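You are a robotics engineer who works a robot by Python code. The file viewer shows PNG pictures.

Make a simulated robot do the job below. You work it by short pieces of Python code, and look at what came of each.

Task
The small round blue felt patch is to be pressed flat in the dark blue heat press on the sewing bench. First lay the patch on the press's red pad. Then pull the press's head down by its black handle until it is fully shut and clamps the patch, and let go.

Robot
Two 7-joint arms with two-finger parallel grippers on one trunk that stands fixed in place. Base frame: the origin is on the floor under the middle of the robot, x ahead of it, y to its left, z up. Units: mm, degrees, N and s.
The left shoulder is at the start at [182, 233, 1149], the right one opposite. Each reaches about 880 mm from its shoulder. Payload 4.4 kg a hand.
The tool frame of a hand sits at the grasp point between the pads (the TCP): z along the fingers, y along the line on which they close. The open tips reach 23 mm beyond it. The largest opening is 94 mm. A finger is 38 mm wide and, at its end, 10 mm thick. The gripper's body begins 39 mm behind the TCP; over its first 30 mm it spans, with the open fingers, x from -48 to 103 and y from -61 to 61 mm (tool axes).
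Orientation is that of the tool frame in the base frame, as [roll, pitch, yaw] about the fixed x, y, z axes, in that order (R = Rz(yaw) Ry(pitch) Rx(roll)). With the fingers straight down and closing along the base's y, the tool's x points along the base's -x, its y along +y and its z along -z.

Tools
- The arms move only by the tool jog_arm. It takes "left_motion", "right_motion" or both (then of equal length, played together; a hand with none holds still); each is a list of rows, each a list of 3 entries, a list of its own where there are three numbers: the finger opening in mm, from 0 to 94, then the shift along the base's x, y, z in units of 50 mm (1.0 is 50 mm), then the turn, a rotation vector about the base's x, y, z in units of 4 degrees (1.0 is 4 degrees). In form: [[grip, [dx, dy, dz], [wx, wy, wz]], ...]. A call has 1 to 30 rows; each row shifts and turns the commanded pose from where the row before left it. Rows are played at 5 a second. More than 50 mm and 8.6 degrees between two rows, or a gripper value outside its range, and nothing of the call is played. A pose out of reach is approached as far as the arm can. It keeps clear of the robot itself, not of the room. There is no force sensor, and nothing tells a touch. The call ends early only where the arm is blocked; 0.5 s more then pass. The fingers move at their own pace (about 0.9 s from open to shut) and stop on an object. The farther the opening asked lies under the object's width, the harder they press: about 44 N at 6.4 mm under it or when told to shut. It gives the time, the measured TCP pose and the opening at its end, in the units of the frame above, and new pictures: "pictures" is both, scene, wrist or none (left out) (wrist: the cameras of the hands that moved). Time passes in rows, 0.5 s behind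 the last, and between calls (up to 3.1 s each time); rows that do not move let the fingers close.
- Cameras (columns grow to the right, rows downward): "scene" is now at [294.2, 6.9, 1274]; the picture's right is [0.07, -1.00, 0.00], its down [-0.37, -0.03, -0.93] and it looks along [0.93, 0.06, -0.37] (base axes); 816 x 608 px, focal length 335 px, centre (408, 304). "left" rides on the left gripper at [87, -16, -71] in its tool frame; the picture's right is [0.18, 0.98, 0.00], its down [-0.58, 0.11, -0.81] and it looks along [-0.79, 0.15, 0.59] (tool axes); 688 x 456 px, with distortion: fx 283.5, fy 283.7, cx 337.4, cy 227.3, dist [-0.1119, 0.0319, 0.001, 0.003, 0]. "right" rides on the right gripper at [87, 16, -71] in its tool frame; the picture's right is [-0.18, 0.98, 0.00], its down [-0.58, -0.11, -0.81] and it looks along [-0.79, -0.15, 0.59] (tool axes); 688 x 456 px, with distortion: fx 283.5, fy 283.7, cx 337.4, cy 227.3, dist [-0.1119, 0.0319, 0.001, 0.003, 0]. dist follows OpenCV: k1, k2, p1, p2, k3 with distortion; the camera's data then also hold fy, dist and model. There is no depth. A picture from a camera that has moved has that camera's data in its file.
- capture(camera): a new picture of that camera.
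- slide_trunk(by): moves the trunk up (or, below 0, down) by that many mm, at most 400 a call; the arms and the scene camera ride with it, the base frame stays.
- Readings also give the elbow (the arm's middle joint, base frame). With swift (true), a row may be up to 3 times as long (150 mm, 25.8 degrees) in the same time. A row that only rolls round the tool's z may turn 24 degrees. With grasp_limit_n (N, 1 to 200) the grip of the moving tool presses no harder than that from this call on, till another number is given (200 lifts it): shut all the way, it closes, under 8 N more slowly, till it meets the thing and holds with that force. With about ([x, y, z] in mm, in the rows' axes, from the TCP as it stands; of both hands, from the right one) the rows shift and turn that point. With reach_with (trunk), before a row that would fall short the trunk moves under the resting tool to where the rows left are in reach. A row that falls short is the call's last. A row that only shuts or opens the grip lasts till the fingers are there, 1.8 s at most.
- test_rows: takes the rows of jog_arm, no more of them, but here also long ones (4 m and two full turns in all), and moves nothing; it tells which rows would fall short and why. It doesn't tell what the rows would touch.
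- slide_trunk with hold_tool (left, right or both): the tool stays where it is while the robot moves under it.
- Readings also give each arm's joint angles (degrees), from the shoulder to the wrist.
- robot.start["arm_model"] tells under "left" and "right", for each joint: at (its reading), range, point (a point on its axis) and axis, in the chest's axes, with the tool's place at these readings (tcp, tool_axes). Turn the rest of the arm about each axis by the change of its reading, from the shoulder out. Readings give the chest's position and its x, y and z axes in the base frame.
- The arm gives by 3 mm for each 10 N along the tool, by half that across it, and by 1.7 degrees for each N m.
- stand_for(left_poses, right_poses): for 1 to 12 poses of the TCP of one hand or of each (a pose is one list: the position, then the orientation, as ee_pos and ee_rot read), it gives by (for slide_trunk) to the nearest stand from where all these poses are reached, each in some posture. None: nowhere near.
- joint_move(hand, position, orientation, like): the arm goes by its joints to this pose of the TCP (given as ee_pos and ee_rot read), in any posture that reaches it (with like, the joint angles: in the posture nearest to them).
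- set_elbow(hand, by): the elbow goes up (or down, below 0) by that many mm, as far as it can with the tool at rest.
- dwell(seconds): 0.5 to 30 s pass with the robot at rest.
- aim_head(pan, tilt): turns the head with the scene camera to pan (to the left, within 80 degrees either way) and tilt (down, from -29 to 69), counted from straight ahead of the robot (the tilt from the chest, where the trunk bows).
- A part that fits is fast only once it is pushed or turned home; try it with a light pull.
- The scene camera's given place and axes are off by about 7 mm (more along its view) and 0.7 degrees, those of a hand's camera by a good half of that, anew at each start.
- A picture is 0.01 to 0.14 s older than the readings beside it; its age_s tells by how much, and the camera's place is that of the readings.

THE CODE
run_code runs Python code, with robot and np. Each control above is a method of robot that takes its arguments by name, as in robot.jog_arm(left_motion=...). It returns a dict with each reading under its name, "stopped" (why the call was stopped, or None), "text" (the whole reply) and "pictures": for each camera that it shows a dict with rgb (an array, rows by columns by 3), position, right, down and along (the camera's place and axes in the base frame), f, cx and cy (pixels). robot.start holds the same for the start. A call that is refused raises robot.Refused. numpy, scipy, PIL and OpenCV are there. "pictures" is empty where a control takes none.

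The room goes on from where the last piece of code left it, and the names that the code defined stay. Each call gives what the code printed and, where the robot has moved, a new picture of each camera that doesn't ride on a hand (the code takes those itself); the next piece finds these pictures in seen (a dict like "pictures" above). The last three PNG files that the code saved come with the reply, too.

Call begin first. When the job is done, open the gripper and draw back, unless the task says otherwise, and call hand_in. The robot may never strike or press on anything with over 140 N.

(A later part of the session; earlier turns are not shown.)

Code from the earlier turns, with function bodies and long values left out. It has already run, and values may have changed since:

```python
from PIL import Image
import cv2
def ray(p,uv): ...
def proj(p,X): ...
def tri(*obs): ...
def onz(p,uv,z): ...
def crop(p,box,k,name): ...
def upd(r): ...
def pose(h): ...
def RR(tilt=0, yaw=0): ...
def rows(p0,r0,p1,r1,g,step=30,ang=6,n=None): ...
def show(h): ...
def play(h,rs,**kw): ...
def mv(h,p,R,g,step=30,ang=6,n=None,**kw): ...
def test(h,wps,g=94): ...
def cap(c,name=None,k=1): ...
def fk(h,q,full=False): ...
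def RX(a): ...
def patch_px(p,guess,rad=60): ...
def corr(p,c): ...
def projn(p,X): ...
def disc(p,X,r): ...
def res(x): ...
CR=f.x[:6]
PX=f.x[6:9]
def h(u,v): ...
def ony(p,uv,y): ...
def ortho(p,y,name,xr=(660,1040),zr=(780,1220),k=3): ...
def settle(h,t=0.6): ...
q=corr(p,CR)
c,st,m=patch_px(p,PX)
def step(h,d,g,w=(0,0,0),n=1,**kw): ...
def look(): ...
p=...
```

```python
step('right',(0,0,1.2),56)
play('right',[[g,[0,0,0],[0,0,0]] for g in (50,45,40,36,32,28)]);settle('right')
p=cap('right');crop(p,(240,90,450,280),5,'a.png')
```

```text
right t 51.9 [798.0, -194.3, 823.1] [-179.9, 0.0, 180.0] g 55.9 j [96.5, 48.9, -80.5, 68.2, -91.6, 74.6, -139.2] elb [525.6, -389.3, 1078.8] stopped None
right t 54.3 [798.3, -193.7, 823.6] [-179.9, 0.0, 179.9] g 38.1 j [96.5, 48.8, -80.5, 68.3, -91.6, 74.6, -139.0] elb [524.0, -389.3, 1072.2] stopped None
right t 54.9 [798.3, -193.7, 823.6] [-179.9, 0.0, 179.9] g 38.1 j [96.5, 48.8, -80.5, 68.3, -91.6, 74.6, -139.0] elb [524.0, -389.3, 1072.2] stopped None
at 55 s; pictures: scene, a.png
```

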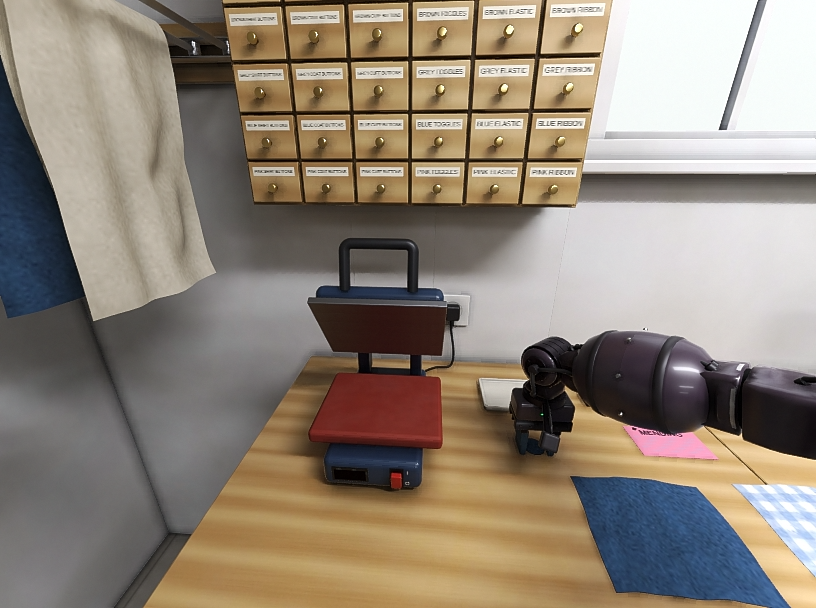

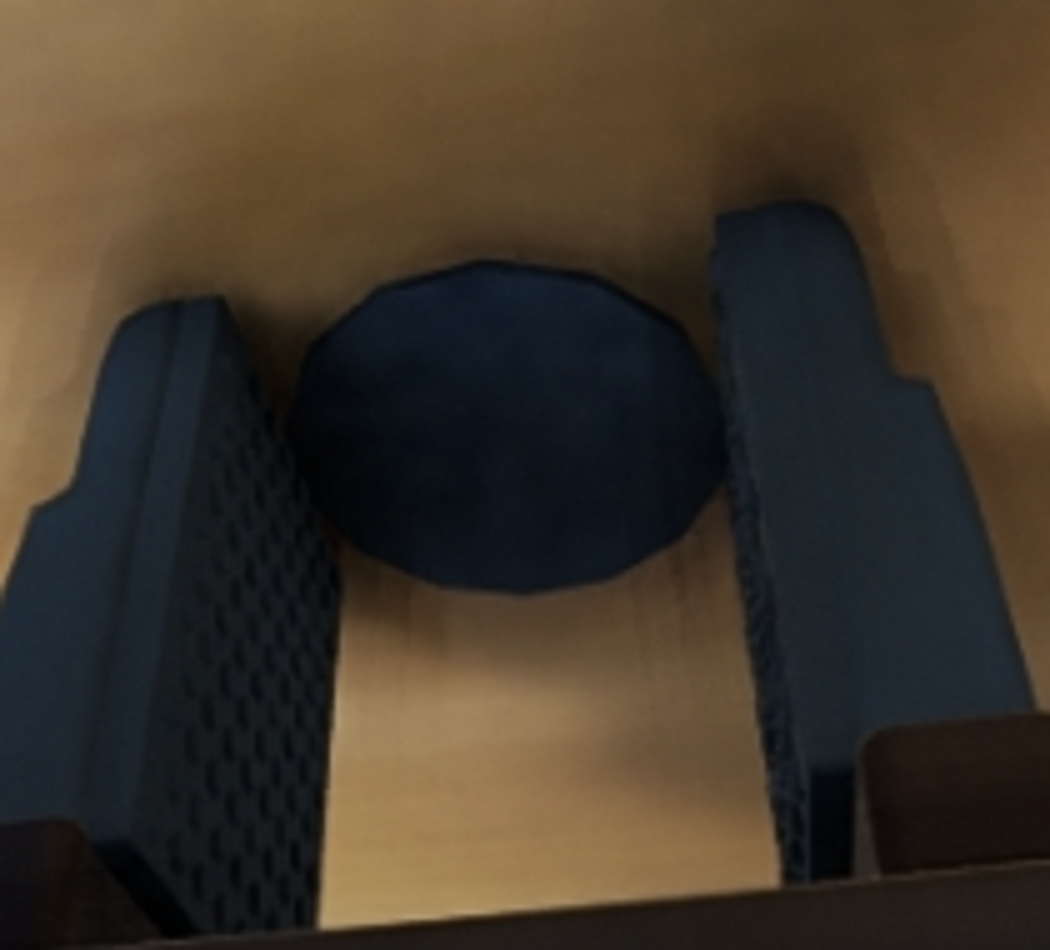

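```python
play('right',[[28,[0,0,0],[0,0,0]]]*2,grasp_limit_n=15)
step('right',(0,0,8),28,n=4)
step('right',(0,0,22),28,n=4);settle('right')
p=cap('right');crop(p,(240,90,450,280),5,'a.png')
```

```text
right t 55.6 [798.3, -193.9, 823.7] [-179.7, 0.0, 179.9] g 38.7 j [96.6, 48.8, -80.6, 68.3, -91.7, 74.7, -138.9] elb [527.3, -389.2, 1076.7] stopped None
right t 57.0 [796.9, -192.5, 828.8] [-179.4, 0.2, 179.9] g 38.7 j [97.1, 49.3, -80.6, 69.2, -91.7, 75.3, -138.4] elb [527.8, -389.1, 1081.8] stopped None
right t 58.3 [796.8, -194.0, 852.1] [-179.4, 0.1, 179.9] g 38.7 j [98.5, 50.7, -79.9, 70.7, -91.0, 77.1, -138.1] elb [523.7, -393.6, 1094.3] stopped None
right t 58.9 [796.8, -194.1, 851.9] [-179.4, 0.1, 179.9] g 38.7 j [98.5, 50.7, -79.9, 70.7, -91.0, 77.1, -138.1] elb [523.7, -393.6, 1094.3] stopped None
at 59 s; pictures: scene, a.png
```

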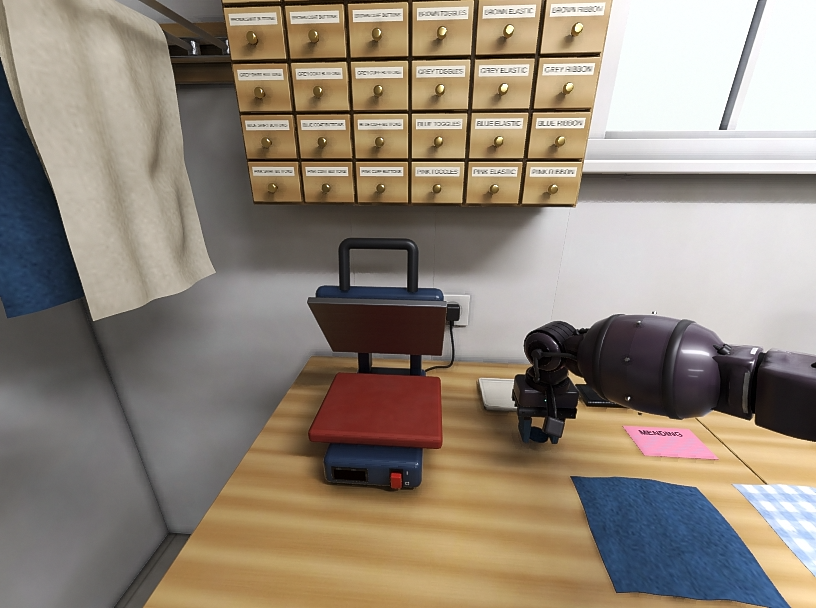

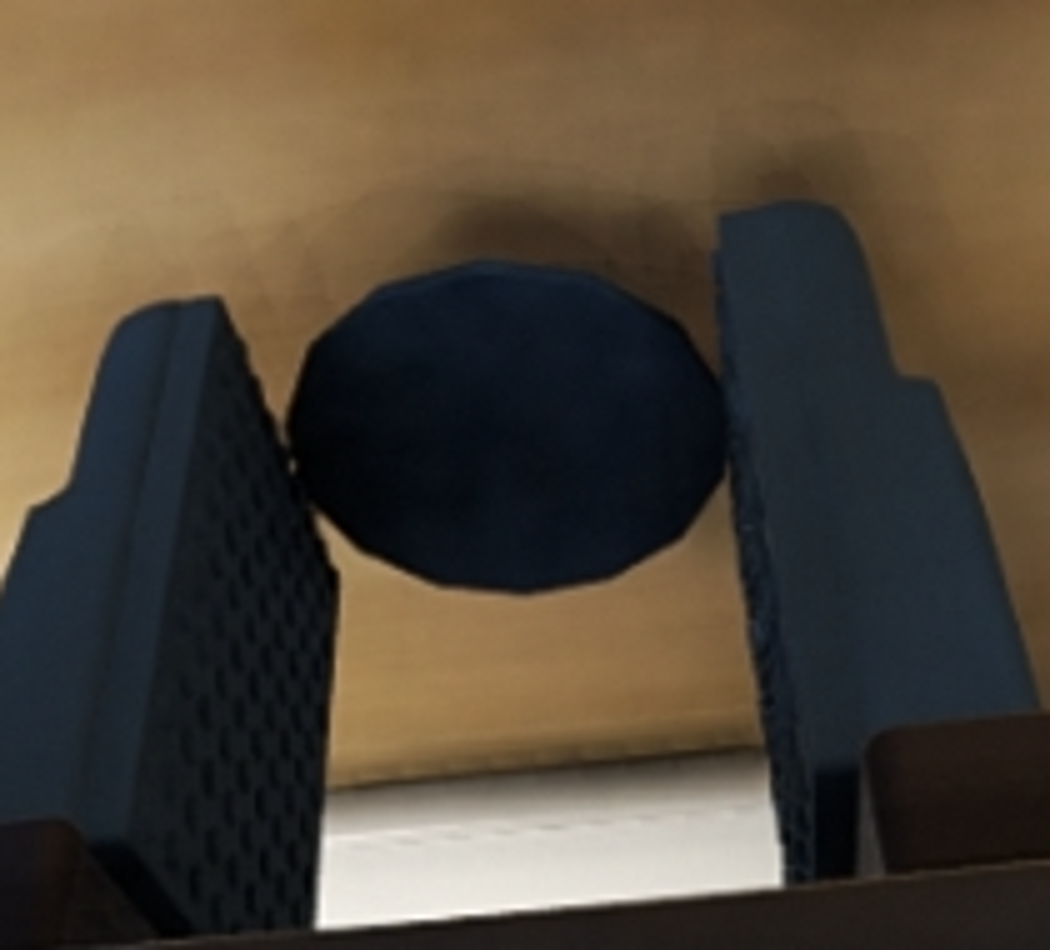

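```python
test('right',[((760,-194,940),RR(0)),((680,-150,950),RR(30)),((680,90,950),RR(30)),((778,90,925),RR(30)),((778,90,912),RR(30))],g=28)
```

```text
every row is in reach
at 59 s; pictures: scene
```

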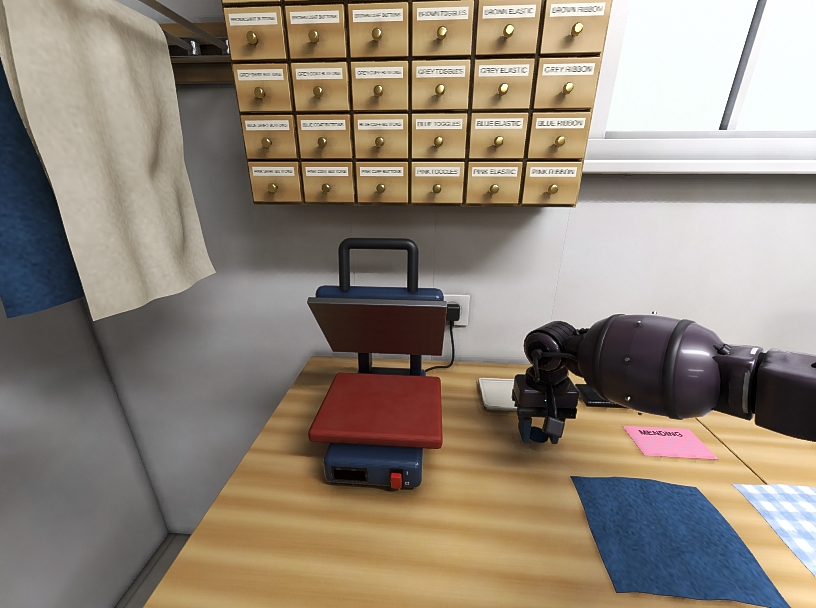

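```python
mv('right',(760,-194,940),RR(0),28,step=15)
mv('right',(690,-150,955),RR(30),28,step=15,ang=3)
mv('right',(720,90,950),RR(30),28,step=18);settle('right')
R7=cap('right','a.png',2);L1=cap('left','b.png',2)
```

```text
right t 60.8 [757.8, -195.0, 937.0] [179.5, 0.0, -180.0] g 38.7 j [103.6, 59.1, -78.1, 84.4, -87.0, 82.3, -131.8] elb [508.7, -430.9, 1145.7] stopped None
right t 63.4 [692.3, -148.5, 957.7] [-179.8, 29.8, -179.7] g 38.7 j [103.9, 65.9, -80.3, 115.8, -119.8, 73.0, -99.9] elb [481.8, -463.4, 1160.7] stopped None
right t 66.6 [718.5, 91.5, 949.2] [-179.8, 30.2, -179.8] g 38.7 j [111.0, 29.7, -80.5, 88.3, -120.9, 80.6, -93.4] elb [562.3, -244.0, 1130.2] stopped None
right t 67.2 [718.5, 91.4, 948.9] [-179.9, 30.2, -179.8] g 38.7 j [111.0, 29.7, -80.5, 88.3, -120.9, 80.5, -93.4] elb [561.0, -244.0, 1129.5] stopped None
at 67 s; pictures: scene, a.png, b.png
```

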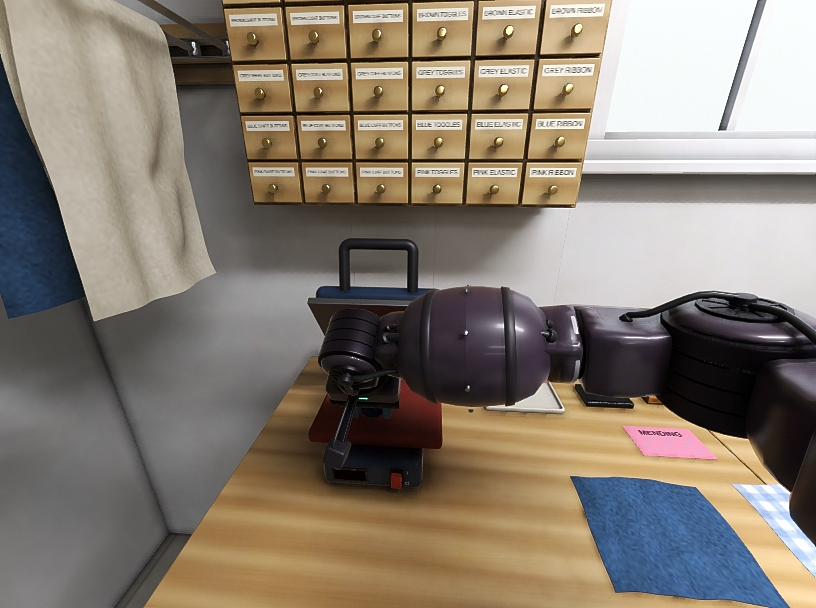

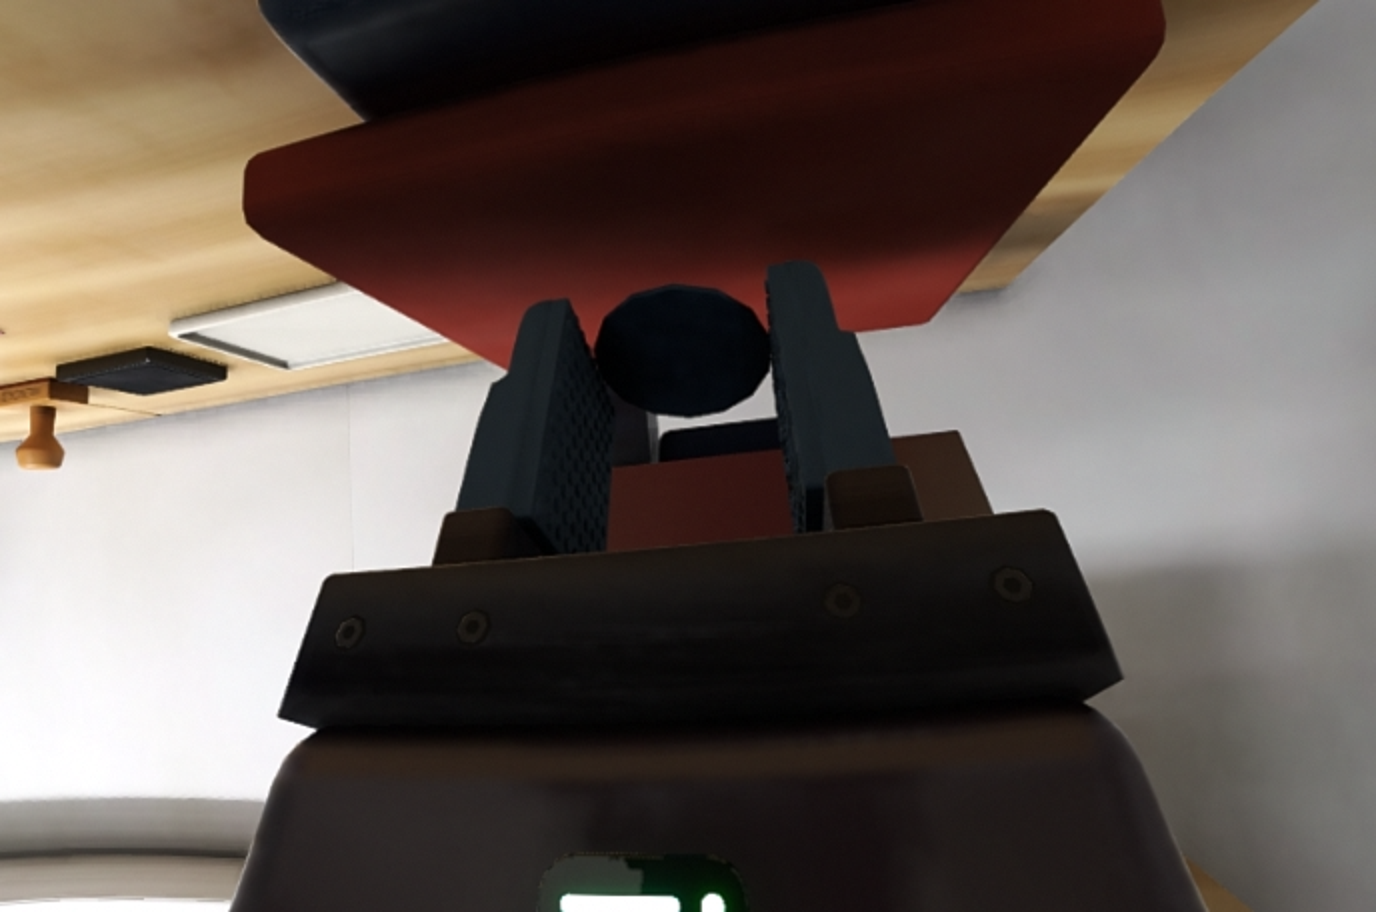

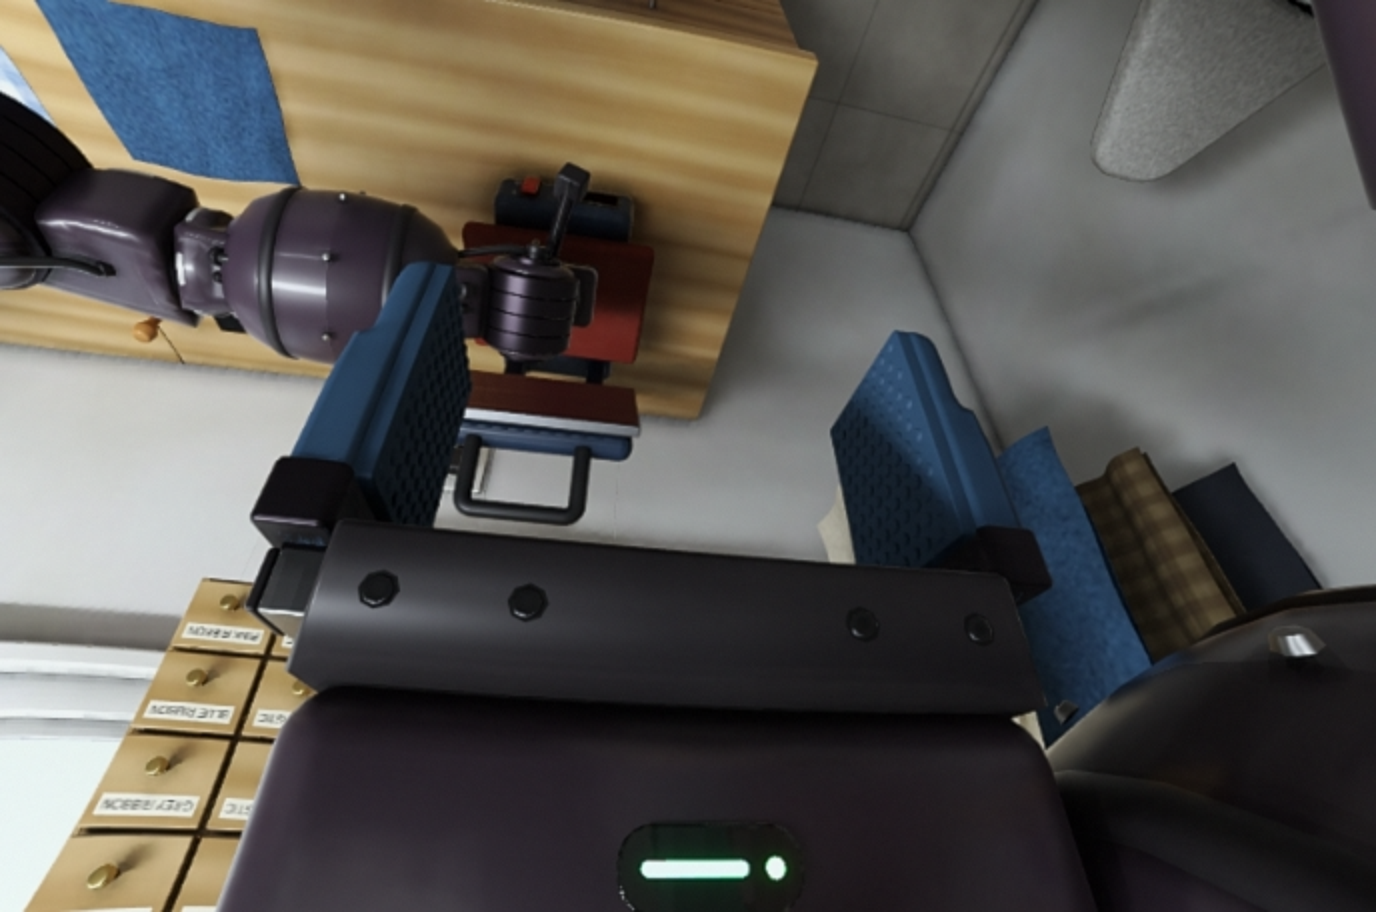

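```python
mv('right',(778,90,928),RR(30),28,step=10);settle('right')
R8=cap('right');L2=cap('left','b.png',2)
def overlay(p,segs,name,k=2,gam=0.6):
    im=(255*(p['rgb']/255.)**gam).astype(np.uint8);im=cv2.resize(im,None,fx=k,fy=k,interpolation=cv2.INTER_CUBIC)
    for a,b in segs:
        X=np.linspace(a,b,40);X=X[(X-p['position'])@p['along']>0.55*np.linalg.norm(X-p['position'],axis=1)]
        if len(X)<1: continue
        for u,v in (projn(p,X)+.5)*k-.5: cv2.circle(im,(int(round(u)),int(round(v))),1,(0,255,0),-1)
    Image.fromarray(im).save(name)
def rect(x0,x1,y0,y1,z):
    c=[(x0,y0,z),(x1,y0,z),(x1,y1,z),(x0,y1,z)];return [(c[i],c[(i+1)%4]) for i in range(4)]
overlay(corr(R8,CR),rect(719,889,-14,194,882),'a.png');overlay(corr(R7,CR),rect(719,889,-14,194,882),'c.png')
```

```text
right t 69.0 [780.4, 88.1, 925.5] [-179.9, 30.2, -179.8] g 38.7 j [109.7, 26.4, -81.2, 74.3, -120.5, 73.9, -102.4] elb [559.0, -224.4, 1114.9] stopped None
right t 69.6 [780.2, 88.1, 925.0] [-179.6, 29.7, 179.6] g 38.7 j [109.7, 26.2, -81.1, 73.9, -120.0, 74.3, -102.4] elb [558.9, -223.1, 1111.3] stopped None
at 70 s; pictures: scene, b.png, a.png, c.png
```

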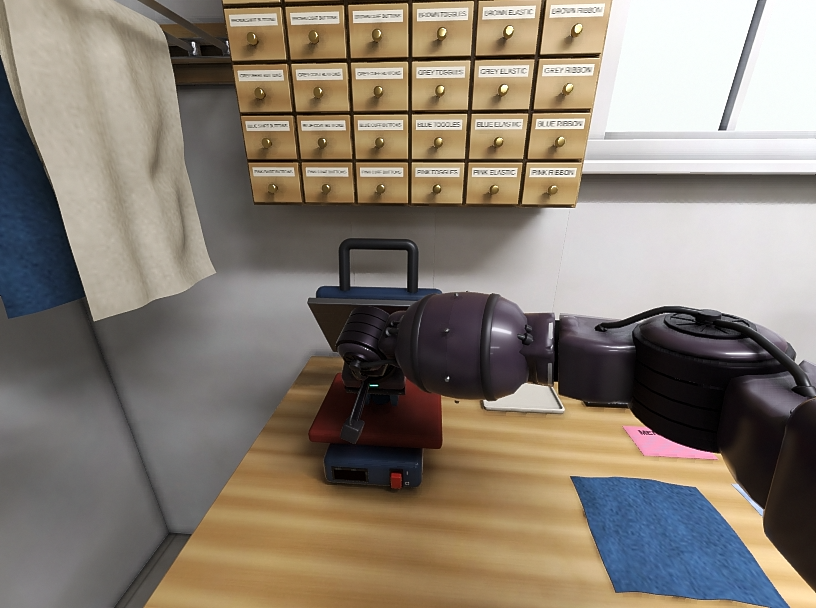

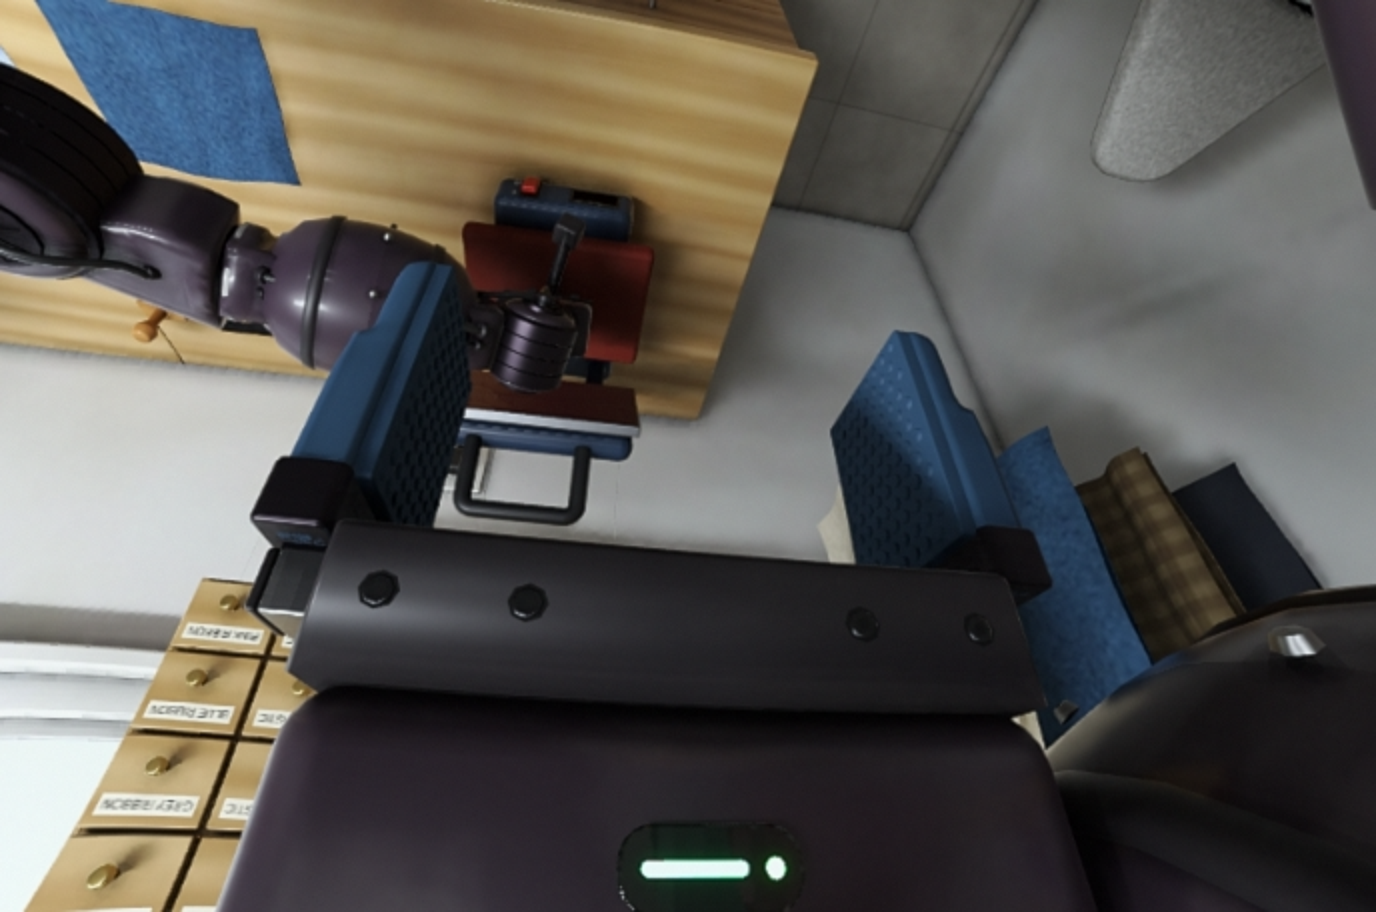

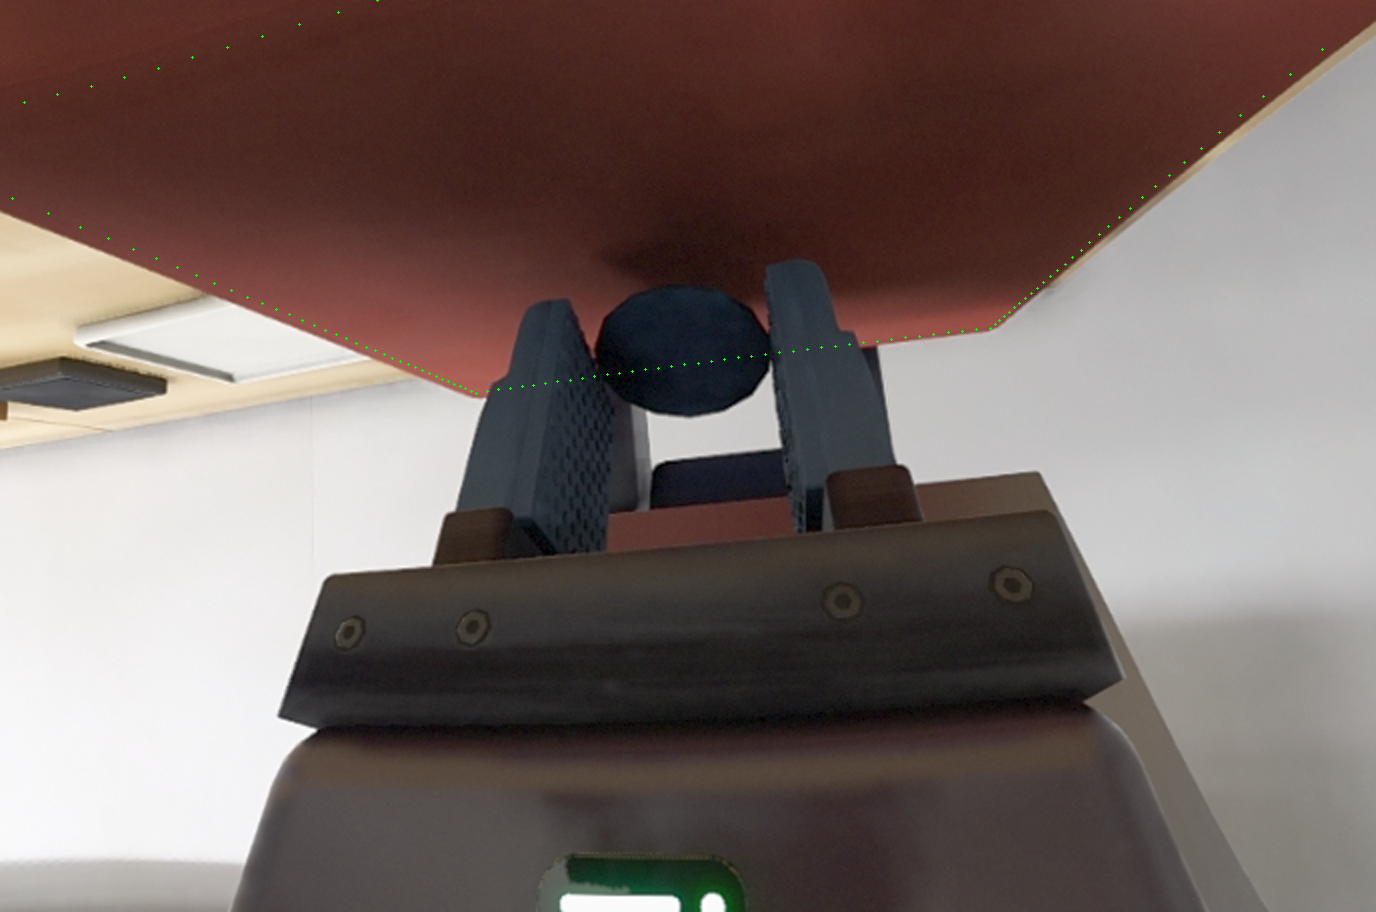

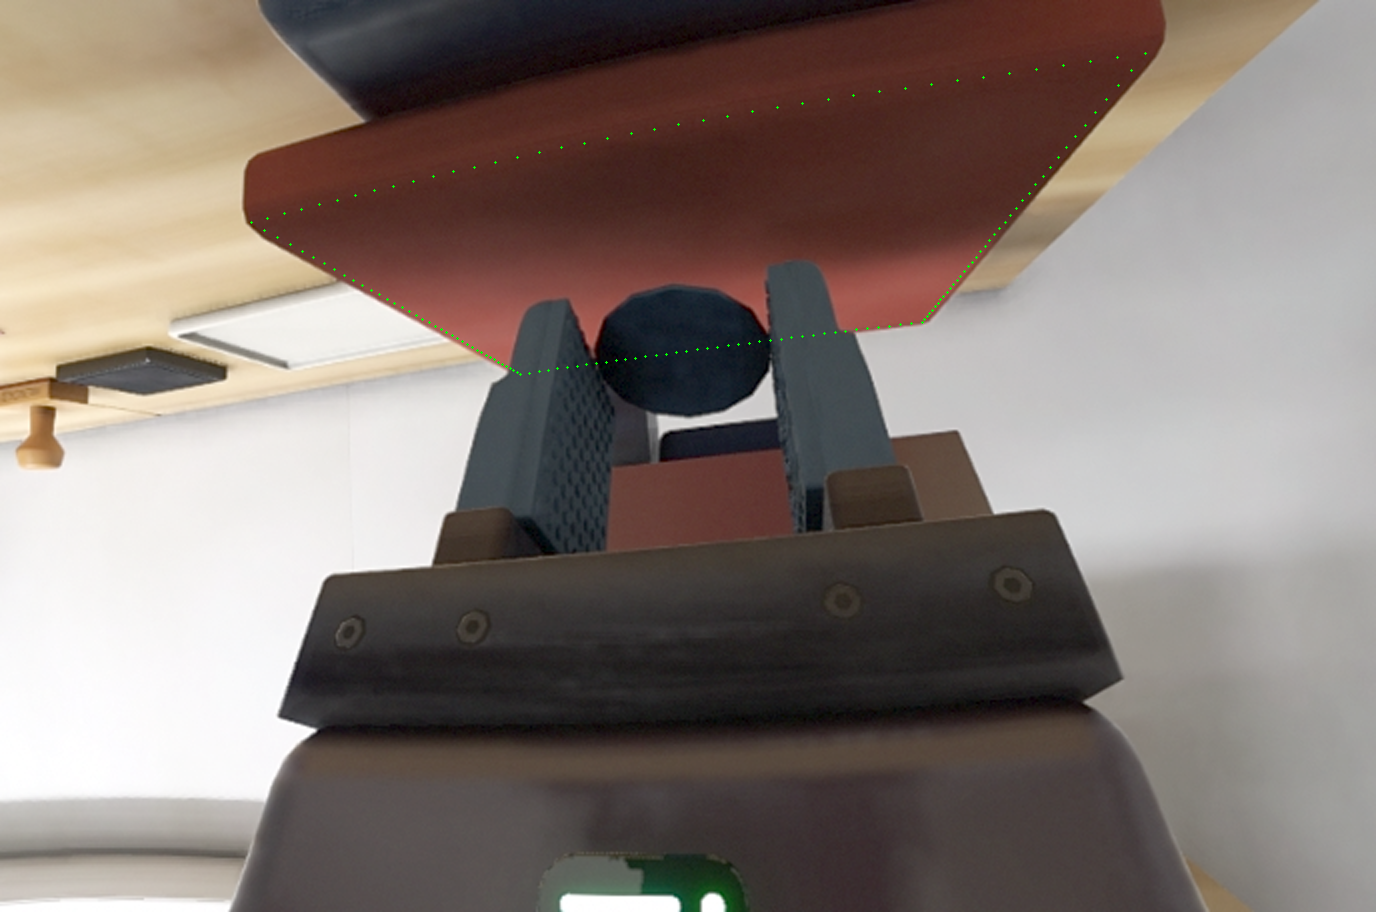

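```python
step('right',(0,1,-9),28,n=3);settle('right')
p=cap('right')
step('right',(0,0,-3),28,n=2);settle('right')
p2=cap('right')
def gam(p,box,k): 
    im=Image.fromarray((255*(p['rgb']/255.)**0.6).astype(np.uint8)).crop(box);return np.array(im.resize((im.width*k,im.height*k),Image.BICUBIC))
Image.fromarray(np.hstack([gam(p,(240,90,450,280),3),gam(p2,(240,90,450,280),3)])).save('a.png')
```

```text
right t 70.4 [779.5, 90.1, 917.6] [-179.7, 29.8, 179.8] g 38.7 j [109.2, 25.9, -81.4, 73.7, -120.6, 73.8, -102.0] elb [558.9, -221.2, 1111.6] stopped None
right t 71.0 [779.5, 90.0, 917.6] [-179.8, 29.7, 179.6] g 38.7 j [109.2, 25.9, -81.4, 73.7, -120.5, 73.8, -102.0] elb [558.9, -221.2, 1111.6] stopped None
right t 71.6 [780.7, 90.3, 913.6] [-179.8, 29.7, 179.6] g 38.7 j [109.0, 25.7, -81.6, 73.6, -120.7, 73.6, -101.9] elb [559.5, -221.9, 1108.2] stopped None
right t 72.2 [780.6, 90.3, 913.7] [-179.8, 29.7, 179.6] g 38.7 j [109.0, 25.7, -81.6, 73.6, -120.7, 73.6, -101.9] elb [559.5, -221.9, 1108.2] stopped None
at 72 s; pictures: scene, a.png
```

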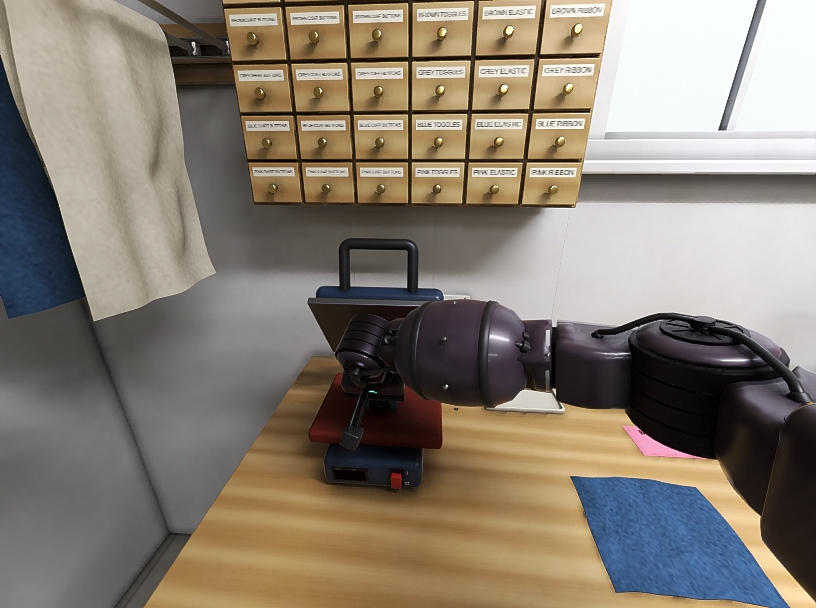

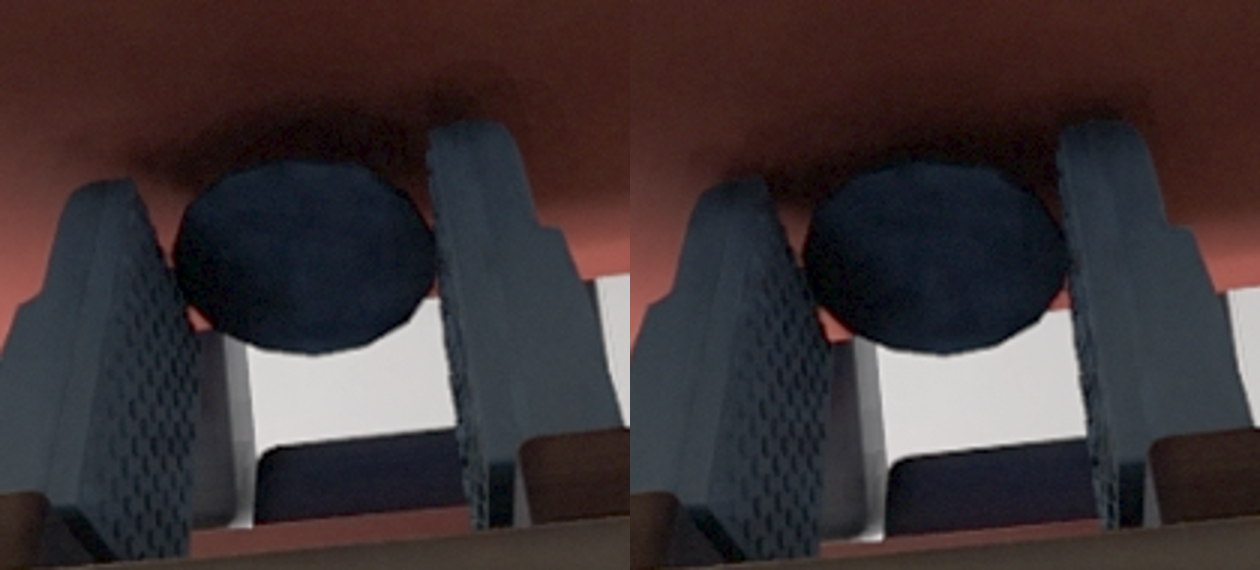

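```python
step('right',(0,0,-2),28,n=2);settle('right')
p=cap('right')
play('right',[[g,[0,0,0],[0,0,0]] for g in (46,52,58)]);settle('right')
p2=cap('right')
Image.fromarray(np.hstack([gam(p,(240,90,450,280),3),gam(p2,(240,90,450,280),3)])).save('a.png')
```

```text
right t 72.9 [779.7, 88.6, 913.7] [-180.0, 29.8, 179.7] g 38.7 j [108.9, 25.9, -81.6, 73.7, -120.8, 73.5, -101.8] elb [560.8, -226.0, 1106.8] stopped None
right t 73.5 [779.6, 88.6, 913.7] [-179.9, 29.7, 179.6] g 38.7 j [108.9, 25.9, -81.6, 73.7, -120.8, 73.5, -101.8] elb [560.8, -226.0, 1106.8] stopped None
right t 74.9 [779.1, 88.4, 914.4] [180.0, 29.8, 179.7] g 57.5 j [108.8, 26.1, -81.6, 74.0, -120.9, 73.3, -101.8] elb [559.6, -224.1, 1106.6] stopped None
right t 75.5 [779.1, 88.4, 914.4] [180.0, 29.9, 179.7] g 57.5 j [108.8, 26.1, -81.6, 74.1, -120.9, 73.3, -101.8] elb [559.6, -224.1, 1106.6] stopped None
at 76 s; pictures: scene, a.png
```

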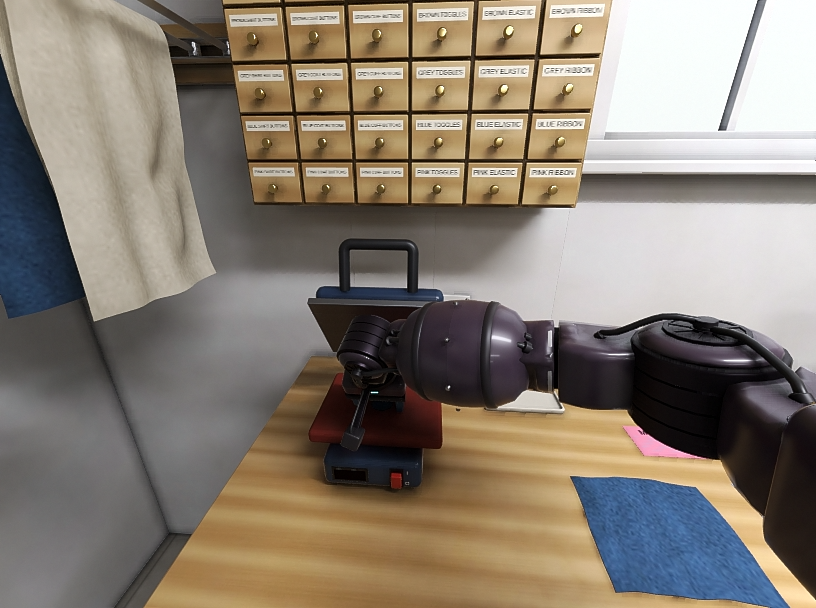

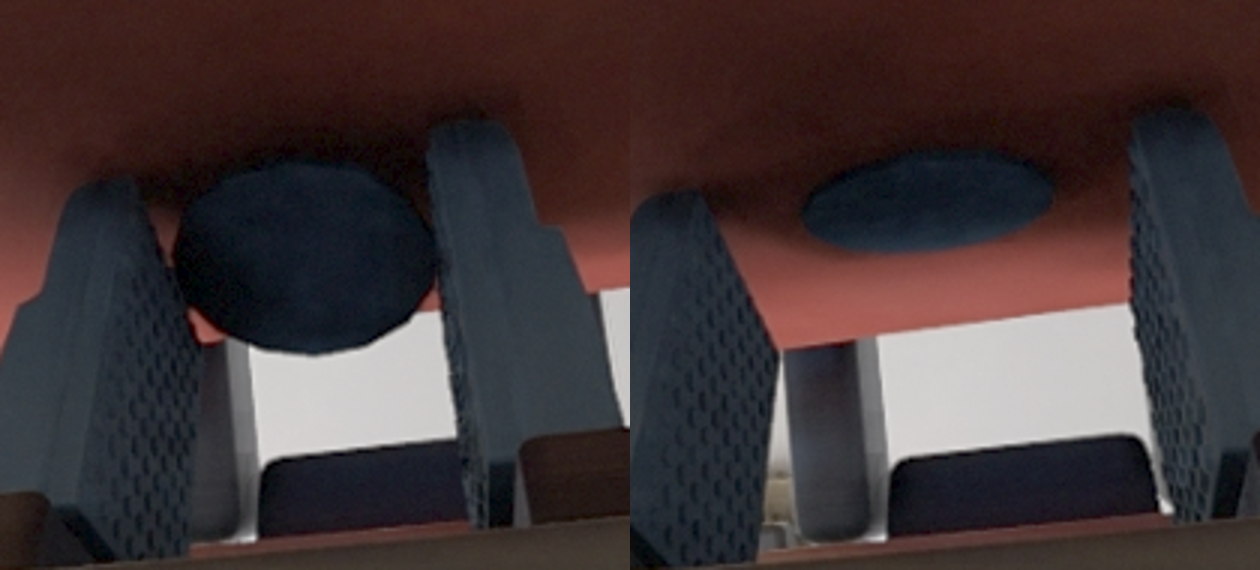

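```python
step('right',(-8,0,20),58,n=3)
mv('right',(680,80,970),RR(30),58,step=20)
mv('right',(660,-40,1120),RR(30,10),94,step=25)
mv('right',(690,-60,1230),RR(25,25),94,step=25);settle('right',1)
R9=cap('right','a.png',2)
```

```text
right t 76.6 [770.6, 88.7, 935.1] [180.0, 29.8, 179.7] g 57.5 j [110.2, 27.4, -80.9, 77.0, -119.8, 75.3, -100.9] elb [563.1, -232.0, 1121.0] stopped None
right t 78.2 [682.1, 79.0, 967.9] [179.9, 30.0, -179.7] g 57.5 j [112.1, 33.5, -79.9, 97.9, -119.6, 83.9, -88.6] elb [562.1, -263.9, 1143.6] stopped None
right t 80.2 [659.8, -38.4, 1121.3] [180.0, 29.9, -170.2] g 93.5 j [118.3, 56.3, -69.1, 113.0, -103.6, 86.4, -105.8] elb [516.7, -393.1, 1224.5] stopped None
right t 81.5 [688.8, -60.6, 1227.0] [179.9, 25.0, -155.1] g 93.5 j [123.8, 57.8, -62.0, 98.2, -87.9, 90.5, -134.6] elb [506.4, -394.0, 1260.5] stopped None
right t 82.5 [688.7, -60.5, 1226.7] [179.9, 25.1, -155.2] g 93.5 j [123.8, 57.9, -62.0, 98.3, -88.1, 90.5, -134.4] elb [506.4, -394.0, 1260.5] stopped None
at 83 s; pictures: scene, a.png
```

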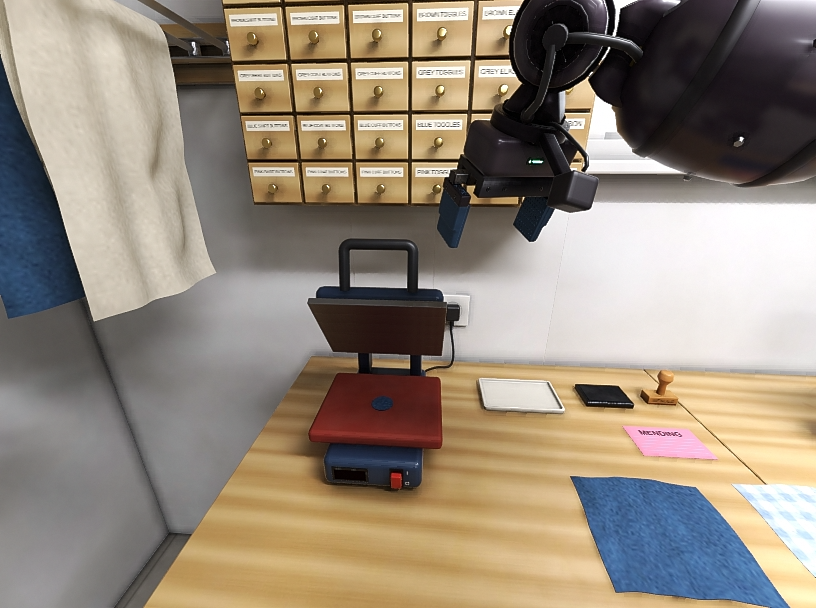

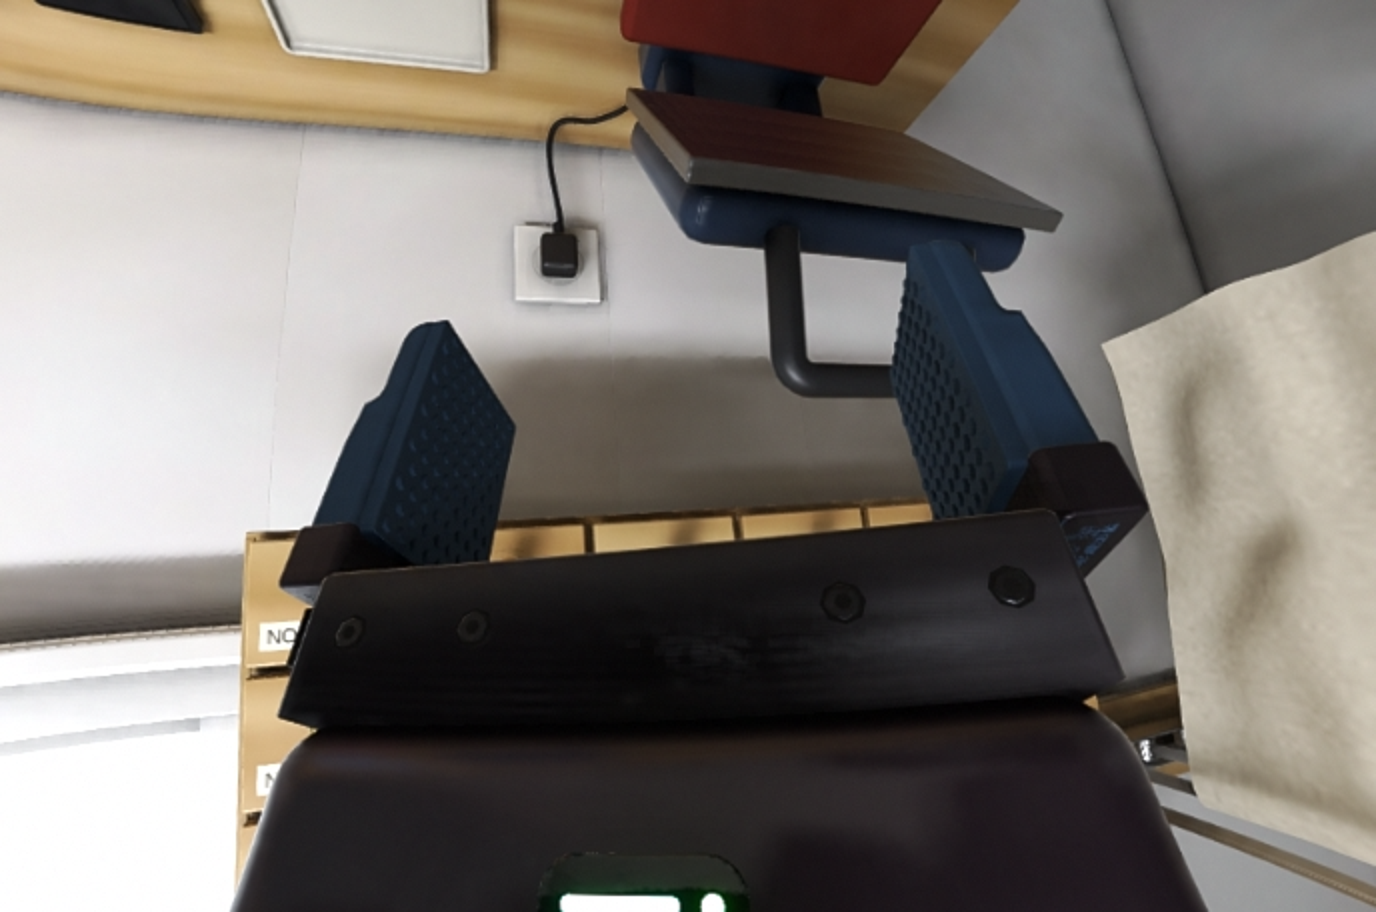

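```python
mv('right',(680,-20,1120),RR(45,25),94,step=25);settle('right',1)
R10=cap('right','a.png',2)
mv('right',(740,-60,1260),RR(5,20),0,step=25);settle('right',1)
R11=cap('right','b.png',2)
```

```text
right t 84.7 [681.0, -20.8, 1125.0] [-179.7, 45.0, -154.9] g 93.5 j [114.5, 58.0, -67.4, 116.0, -117.0, 72.9, -115.8] elb [516.1, -407.4, 1204.4] stopped None
right t 85.7 [679.6, -19.9, 1125.7] [-179.7, 45.2, -154.8] g 93.5 j [114.5, 58.1, -67.4, 116.1, -117.0, 72.9, -115.7] elb [516.8, -406.5, 1205.2] stopped None
right t 87.8 [741.8, -59.2, 1259.8] [179.7, 4.7, -159.9] g 69.8 j [131.8, 45.8, -69.0, 67.5, -77.0, 106.8, -145.6] elb [521.3, -312.0, 1289.5] stopped None
right t 88.9 [740.0, -60.3, 1259.9] [179.7, 4.8, -159.9] g 51.9 j [131.8, 45.9, -69.0, 67.8, -76.9, 106.7, -145.5] elb [521.3, -312.0, 1289.5] stopped None
at 89 s; pictures: scene, a.png, b.png
```

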